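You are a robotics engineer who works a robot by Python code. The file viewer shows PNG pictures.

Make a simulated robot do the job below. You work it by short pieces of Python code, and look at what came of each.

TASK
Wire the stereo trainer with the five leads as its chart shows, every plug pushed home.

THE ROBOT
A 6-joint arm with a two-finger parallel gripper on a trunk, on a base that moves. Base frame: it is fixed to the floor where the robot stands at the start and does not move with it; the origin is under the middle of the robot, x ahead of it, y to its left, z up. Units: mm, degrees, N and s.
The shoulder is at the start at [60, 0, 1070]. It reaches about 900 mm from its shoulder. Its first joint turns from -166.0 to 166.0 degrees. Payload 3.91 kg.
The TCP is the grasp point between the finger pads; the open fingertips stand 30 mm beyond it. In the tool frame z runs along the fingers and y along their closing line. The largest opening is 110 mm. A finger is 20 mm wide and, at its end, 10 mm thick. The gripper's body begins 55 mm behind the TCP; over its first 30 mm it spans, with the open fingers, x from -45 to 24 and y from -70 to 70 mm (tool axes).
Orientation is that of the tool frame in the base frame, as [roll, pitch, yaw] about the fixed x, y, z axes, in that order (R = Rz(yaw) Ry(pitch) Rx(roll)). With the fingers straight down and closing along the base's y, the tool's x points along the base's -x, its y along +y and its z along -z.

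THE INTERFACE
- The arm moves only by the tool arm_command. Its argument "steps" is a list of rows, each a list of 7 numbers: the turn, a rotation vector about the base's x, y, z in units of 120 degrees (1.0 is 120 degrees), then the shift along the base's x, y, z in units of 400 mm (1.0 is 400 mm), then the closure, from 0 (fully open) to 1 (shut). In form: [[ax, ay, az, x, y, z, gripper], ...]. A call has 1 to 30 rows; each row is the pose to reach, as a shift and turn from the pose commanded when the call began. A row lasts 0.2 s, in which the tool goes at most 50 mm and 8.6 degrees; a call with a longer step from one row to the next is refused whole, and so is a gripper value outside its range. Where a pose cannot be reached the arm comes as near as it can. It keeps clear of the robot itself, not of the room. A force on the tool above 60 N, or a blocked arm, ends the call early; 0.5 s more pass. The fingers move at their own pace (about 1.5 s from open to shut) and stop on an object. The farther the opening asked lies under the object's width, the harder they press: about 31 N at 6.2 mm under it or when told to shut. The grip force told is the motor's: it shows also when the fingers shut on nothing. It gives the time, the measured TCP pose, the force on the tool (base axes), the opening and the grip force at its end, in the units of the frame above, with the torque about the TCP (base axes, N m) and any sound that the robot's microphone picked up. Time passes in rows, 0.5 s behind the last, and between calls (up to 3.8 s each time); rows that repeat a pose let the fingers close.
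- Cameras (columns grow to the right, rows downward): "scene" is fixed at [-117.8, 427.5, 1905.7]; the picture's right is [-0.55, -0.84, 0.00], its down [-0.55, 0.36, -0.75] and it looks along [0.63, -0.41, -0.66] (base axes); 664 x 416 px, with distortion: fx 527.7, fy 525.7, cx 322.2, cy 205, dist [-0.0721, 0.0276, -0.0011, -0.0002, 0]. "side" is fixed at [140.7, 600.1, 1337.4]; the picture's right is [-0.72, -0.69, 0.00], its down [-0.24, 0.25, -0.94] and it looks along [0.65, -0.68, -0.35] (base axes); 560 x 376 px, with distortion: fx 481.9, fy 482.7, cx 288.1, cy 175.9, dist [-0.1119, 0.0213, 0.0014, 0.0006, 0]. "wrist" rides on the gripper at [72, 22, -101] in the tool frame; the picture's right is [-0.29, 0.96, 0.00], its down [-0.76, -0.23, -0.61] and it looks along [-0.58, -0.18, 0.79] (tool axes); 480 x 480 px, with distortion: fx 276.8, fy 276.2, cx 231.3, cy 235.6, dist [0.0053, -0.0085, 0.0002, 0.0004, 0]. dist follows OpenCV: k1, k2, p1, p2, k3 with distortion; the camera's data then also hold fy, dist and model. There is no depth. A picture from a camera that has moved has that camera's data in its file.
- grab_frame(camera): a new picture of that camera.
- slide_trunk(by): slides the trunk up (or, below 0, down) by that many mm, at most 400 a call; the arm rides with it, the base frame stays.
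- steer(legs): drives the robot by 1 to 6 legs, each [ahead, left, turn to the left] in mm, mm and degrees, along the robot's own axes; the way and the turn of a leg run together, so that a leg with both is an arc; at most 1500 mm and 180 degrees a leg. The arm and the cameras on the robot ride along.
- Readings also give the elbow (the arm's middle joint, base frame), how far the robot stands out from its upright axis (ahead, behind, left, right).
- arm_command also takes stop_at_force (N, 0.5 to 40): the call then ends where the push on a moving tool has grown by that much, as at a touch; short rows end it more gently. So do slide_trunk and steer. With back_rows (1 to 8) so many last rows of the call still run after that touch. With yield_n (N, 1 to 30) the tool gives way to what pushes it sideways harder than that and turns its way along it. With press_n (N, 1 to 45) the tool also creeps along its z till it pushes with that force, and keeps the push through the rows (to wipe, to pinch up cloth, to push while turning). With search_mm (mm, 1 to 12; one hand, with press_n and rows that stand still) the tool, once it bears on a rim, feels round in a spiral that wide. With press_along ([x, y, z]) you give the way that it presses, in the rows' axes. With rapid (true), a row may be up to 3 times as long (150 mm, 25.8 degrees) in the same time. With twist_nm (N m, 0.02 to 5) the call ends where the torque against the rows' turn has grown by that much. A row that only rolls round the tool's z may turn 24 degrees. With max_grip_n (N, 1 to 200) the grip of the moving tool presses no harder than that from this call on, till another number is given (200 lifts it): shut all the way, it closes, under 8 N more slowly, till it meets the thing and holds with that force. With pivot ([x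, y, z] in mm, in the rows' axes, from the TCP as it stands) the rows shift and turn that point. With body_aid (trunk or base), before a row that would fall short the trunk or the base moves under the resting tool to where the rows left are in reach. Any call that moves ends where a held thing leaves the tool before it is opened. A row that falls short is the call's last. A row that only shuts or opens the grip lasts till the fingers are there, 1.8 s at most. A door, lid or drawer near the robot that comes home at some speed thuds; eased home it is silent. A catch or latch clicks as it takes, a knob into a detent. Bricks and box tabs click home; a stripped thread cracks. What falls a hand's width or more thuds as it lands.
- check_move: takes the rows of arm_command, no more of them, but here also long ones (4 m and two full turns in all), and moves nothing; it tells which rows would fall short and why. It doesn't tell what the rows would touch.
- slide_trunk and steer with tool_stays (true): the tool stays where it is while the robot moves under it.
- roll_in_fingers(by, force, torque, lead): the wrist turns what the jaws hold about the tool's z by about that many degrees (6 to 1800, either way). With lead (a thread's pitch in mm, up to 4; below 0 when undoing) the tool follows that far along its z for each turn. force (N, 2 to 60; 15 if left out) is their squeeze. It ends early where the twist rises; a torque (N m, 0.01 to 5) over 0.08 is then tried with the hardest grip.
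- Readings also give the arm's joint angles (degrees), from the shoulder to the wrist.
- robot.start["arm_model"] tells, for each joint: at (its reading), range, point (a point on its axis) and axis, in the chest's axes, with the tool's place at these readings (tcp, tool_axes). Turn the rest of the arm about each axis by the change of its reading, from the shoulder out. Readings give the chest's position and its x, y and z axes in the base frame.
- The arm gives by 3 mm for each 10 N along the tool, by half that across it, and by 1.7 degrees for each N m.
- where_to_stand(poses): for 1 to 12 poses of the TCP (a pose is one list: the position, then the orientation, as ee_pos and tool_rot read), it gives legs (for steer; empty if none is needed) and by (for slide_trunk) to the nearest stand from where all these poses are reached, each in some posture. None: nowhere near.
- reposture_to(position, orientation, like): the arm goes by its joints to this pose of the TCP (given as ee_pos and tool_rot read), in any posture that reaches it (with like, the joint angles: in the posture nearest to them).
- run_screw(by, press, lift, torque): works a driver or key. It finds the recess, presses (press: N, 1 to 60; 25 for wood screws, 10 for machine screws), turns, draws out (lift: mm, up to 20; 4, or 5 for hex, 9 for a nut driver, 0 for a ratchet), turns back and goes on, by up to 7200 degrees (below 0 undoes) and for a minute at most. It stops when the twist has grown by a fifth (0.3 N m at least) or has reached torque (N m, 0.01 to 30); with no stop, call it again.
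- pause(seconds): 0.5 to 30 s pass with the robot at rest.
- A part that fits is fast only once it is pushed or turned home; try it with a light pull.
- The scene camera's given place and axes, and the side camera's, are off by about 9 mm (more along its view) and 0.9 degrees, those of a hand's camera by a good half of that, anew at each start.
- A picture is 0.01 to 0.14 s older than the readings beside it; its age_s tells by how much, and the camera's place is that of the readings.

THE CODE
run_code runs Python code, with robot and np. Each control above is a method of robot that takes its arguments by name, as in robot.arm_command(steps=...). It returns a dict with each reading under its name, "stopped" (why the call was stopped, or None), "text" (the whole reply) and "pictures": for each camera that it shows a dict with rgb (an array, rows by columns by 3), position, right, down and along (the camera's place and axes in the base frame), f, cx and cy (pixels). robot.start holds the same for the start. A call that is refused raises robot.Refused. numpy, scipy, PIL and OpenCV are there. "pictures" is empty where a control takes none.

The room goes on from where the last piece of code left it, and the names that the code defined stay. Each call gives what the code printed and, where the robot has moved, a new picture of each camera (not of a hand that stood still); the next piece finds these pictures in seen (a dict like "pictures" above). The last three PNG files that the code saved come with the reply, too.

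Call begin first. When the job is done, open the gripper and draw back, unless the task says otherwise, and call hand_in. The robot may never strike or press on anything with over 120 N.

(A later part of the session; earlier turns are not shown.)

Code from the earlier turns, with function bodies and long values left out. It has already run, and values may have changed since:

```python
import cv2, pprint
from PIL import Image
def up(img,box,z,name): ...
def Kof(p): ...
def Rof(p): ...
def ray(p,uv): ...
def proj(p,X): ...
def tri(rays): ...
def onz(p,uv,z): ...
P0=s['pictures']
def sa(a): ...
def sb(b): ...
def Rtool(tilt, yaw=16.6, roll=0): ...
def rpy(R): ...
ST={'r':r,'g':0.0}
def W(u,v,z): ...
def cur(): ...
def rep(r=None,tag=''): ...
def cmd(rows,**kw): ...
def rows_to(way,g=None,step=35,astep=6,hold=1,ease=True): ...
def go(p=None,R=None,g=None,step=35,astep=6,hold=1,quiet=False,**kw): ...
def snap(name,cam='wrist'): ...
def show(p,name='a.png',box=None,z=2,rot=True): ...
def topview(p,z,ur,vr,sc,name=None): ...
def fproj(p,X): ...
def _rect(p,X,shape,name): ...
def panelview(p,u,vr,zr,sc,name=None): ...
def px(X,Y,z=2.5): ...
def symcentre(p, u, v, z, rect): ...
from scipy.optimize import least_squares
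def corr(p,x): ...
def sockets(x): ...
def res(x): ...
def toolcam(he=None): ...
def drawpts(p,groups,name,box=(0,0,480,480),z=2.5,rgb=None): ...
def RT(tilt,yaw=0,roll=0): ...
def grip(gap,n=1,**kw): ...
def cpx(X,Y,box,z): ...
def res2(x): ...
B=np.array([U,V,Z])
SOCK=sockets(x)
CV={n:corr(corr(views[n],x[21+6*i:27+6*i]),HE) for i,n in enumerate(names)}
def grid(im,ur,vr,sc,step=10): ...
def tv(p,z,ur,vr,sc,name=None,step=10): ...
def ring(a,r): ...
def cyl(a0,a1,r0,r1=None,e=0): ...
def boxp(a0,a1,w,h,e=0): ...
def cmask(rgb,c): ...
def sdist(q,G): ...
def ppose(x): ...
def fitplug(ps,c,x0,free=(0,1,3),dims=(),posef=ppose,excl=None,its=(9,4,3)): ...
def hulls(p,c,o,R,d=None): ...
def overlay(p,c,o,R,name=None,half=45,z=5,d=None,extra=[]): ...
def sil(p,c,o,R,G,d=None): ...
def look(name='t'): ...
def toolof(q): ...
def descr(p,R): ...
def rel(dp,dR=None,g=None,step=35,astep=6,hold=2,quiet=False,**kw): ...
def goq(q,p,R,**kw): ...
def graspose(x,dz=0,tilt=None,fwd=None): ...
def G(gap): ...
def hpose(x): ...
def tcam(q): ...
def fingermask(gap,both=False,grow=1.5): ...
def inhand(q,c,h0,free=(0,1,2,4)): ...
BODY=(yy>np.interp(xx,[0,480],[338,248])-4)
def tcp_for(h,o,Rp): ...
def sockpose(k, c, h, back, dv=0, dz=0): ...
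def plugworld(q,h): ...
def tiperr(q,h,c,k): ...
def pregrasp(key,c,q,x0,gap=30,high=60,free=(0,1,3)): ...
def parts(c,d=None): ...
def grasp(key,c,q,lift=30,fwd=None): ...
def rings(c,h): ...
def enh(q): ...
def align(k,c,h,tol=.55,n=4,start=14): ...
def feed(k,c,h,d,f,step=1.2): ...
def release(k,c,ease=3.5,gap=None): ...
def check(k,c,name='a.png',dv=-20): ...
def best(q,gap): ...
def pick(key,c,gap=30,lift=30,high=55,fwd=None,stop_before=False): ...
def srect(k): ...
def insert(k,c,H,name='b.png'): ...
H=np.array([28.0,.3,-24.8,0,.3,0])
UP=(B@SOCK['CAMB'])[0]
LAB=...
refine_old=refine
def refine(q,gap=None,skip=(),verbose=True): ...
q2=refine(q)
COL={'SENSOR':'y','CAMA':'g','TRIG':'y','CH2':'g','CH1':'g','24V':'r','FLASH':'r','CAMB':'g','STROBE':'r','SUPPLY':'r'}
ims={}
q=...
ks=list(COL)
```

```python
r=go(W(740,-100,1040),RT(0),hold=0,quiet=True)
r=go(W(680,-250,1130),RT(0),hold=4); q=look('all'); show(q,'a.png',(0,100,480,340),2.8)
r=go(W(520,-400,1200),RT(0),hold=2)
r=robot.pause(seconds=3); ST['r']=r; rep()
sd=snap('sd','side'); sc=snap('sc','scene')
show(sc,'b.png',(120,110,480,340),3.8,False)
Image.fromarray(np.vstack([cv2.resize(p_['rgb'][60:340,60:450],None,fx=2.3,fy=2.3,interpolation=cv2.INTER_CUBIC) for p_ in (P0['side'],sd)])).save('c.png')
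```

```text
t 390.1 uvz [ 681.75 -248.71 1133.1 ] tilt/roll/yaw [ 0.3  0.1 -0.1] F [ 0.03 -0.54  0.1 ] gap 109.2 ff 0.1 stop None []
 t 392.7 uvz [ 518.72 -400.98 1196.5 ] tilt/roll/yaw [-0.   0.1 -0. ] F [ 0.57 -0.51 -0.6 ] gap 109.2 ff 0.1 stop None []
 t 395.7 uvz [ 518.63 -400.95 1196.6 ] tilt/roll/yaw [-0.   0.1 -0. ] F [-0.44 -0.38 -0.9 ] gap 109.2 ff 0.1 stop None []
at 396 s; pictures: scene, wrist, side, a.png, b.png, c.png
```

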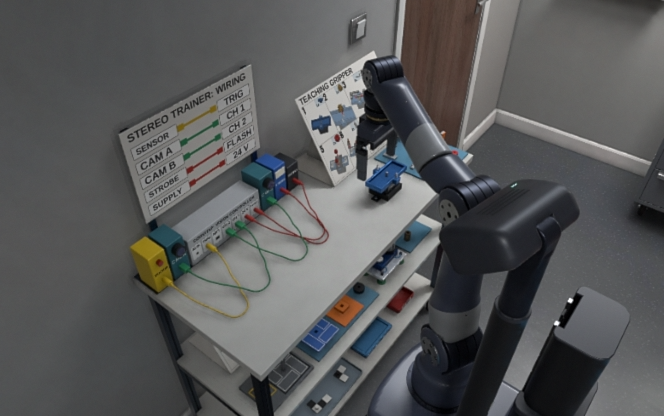

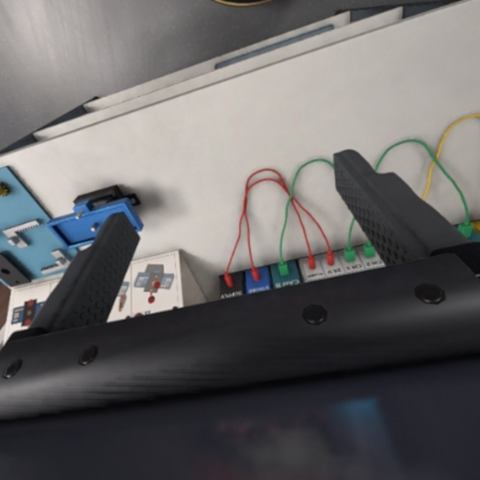

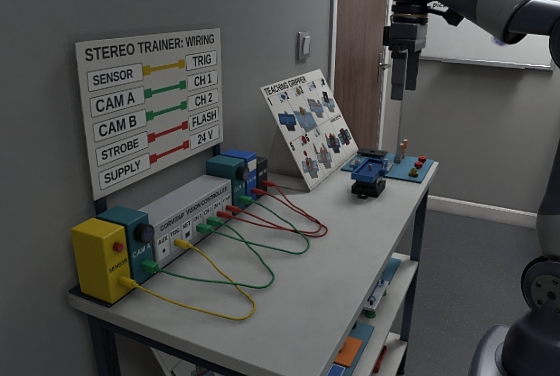

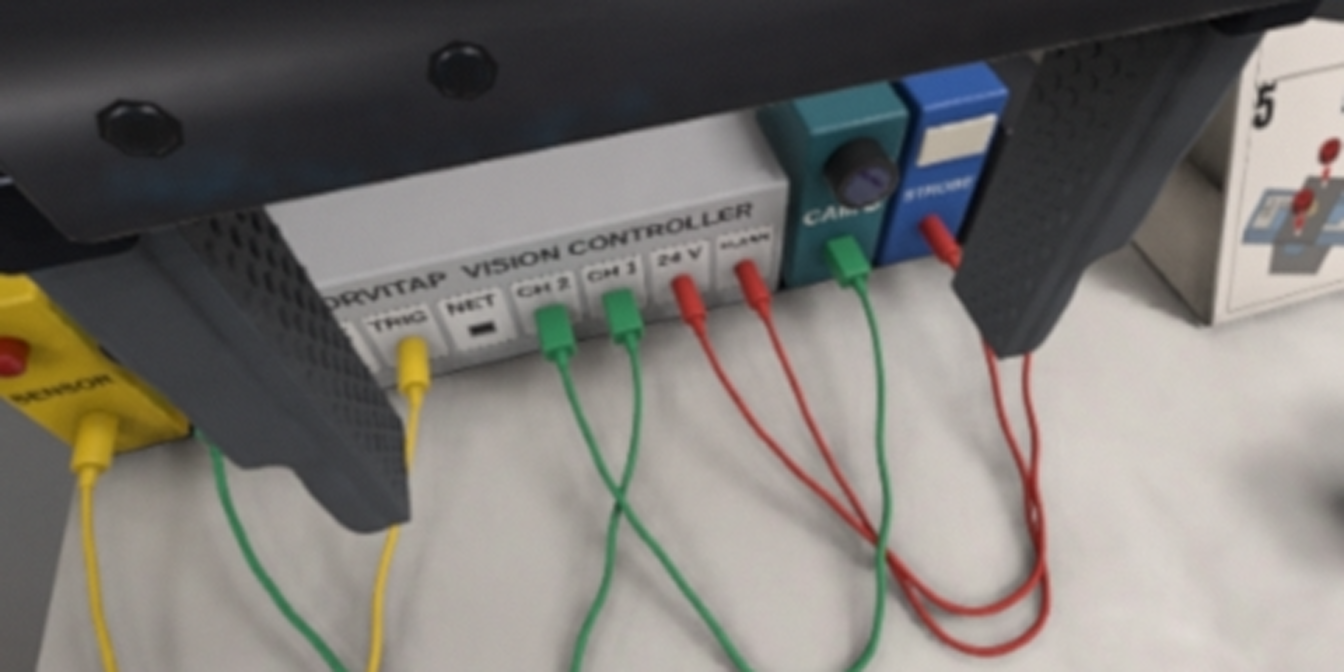

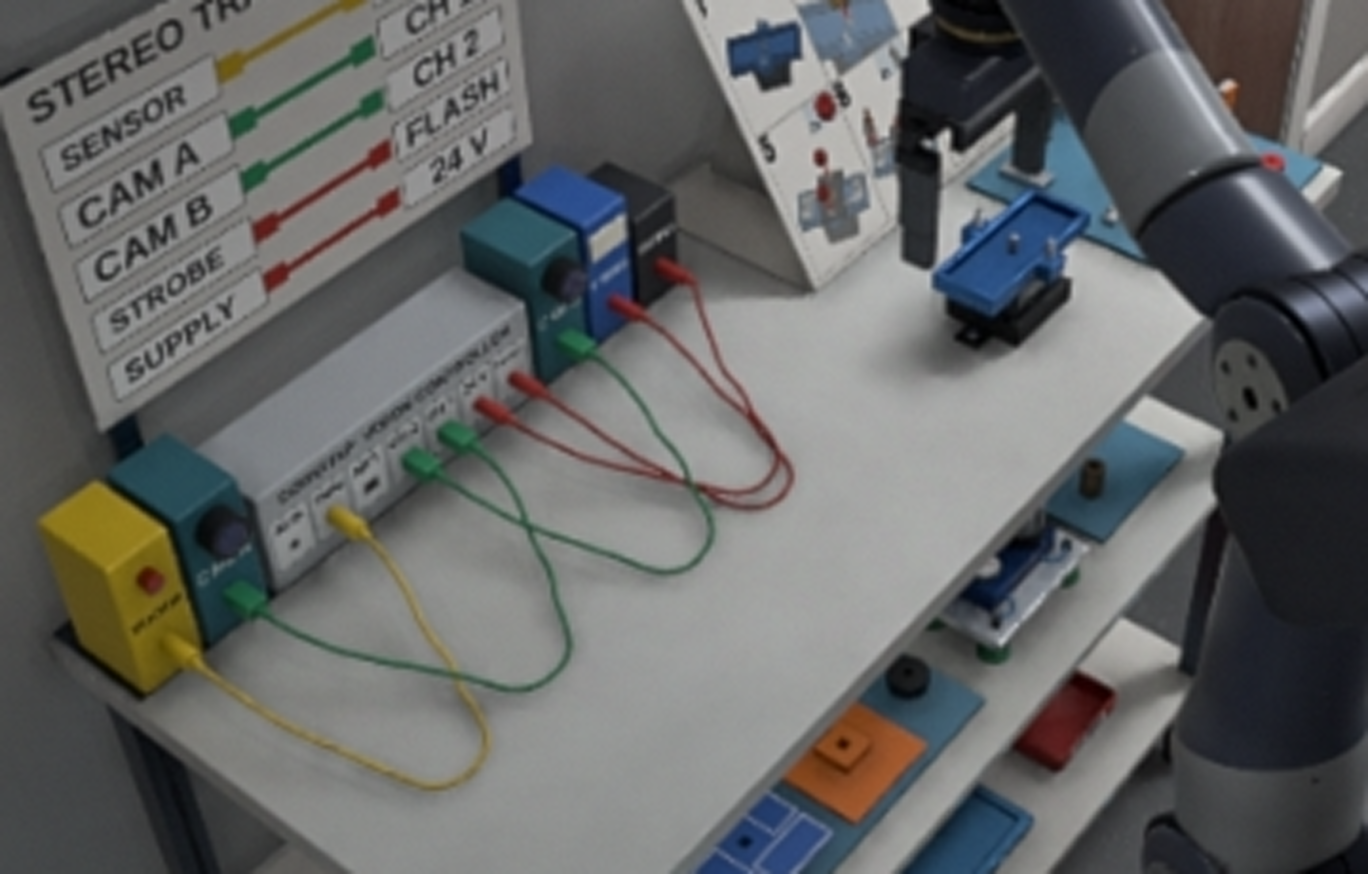

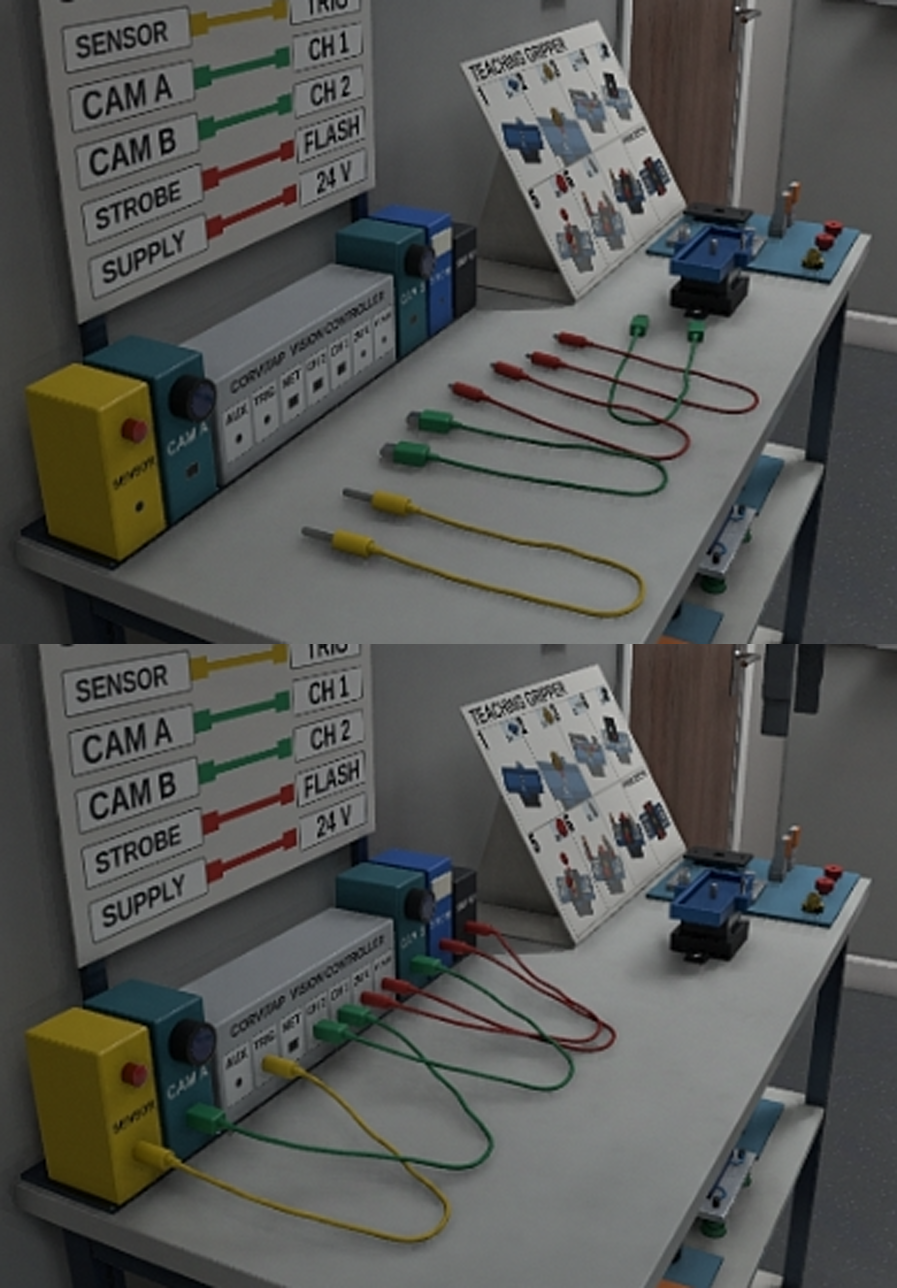

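Request:
hand_in()

```text
Handed in.
```

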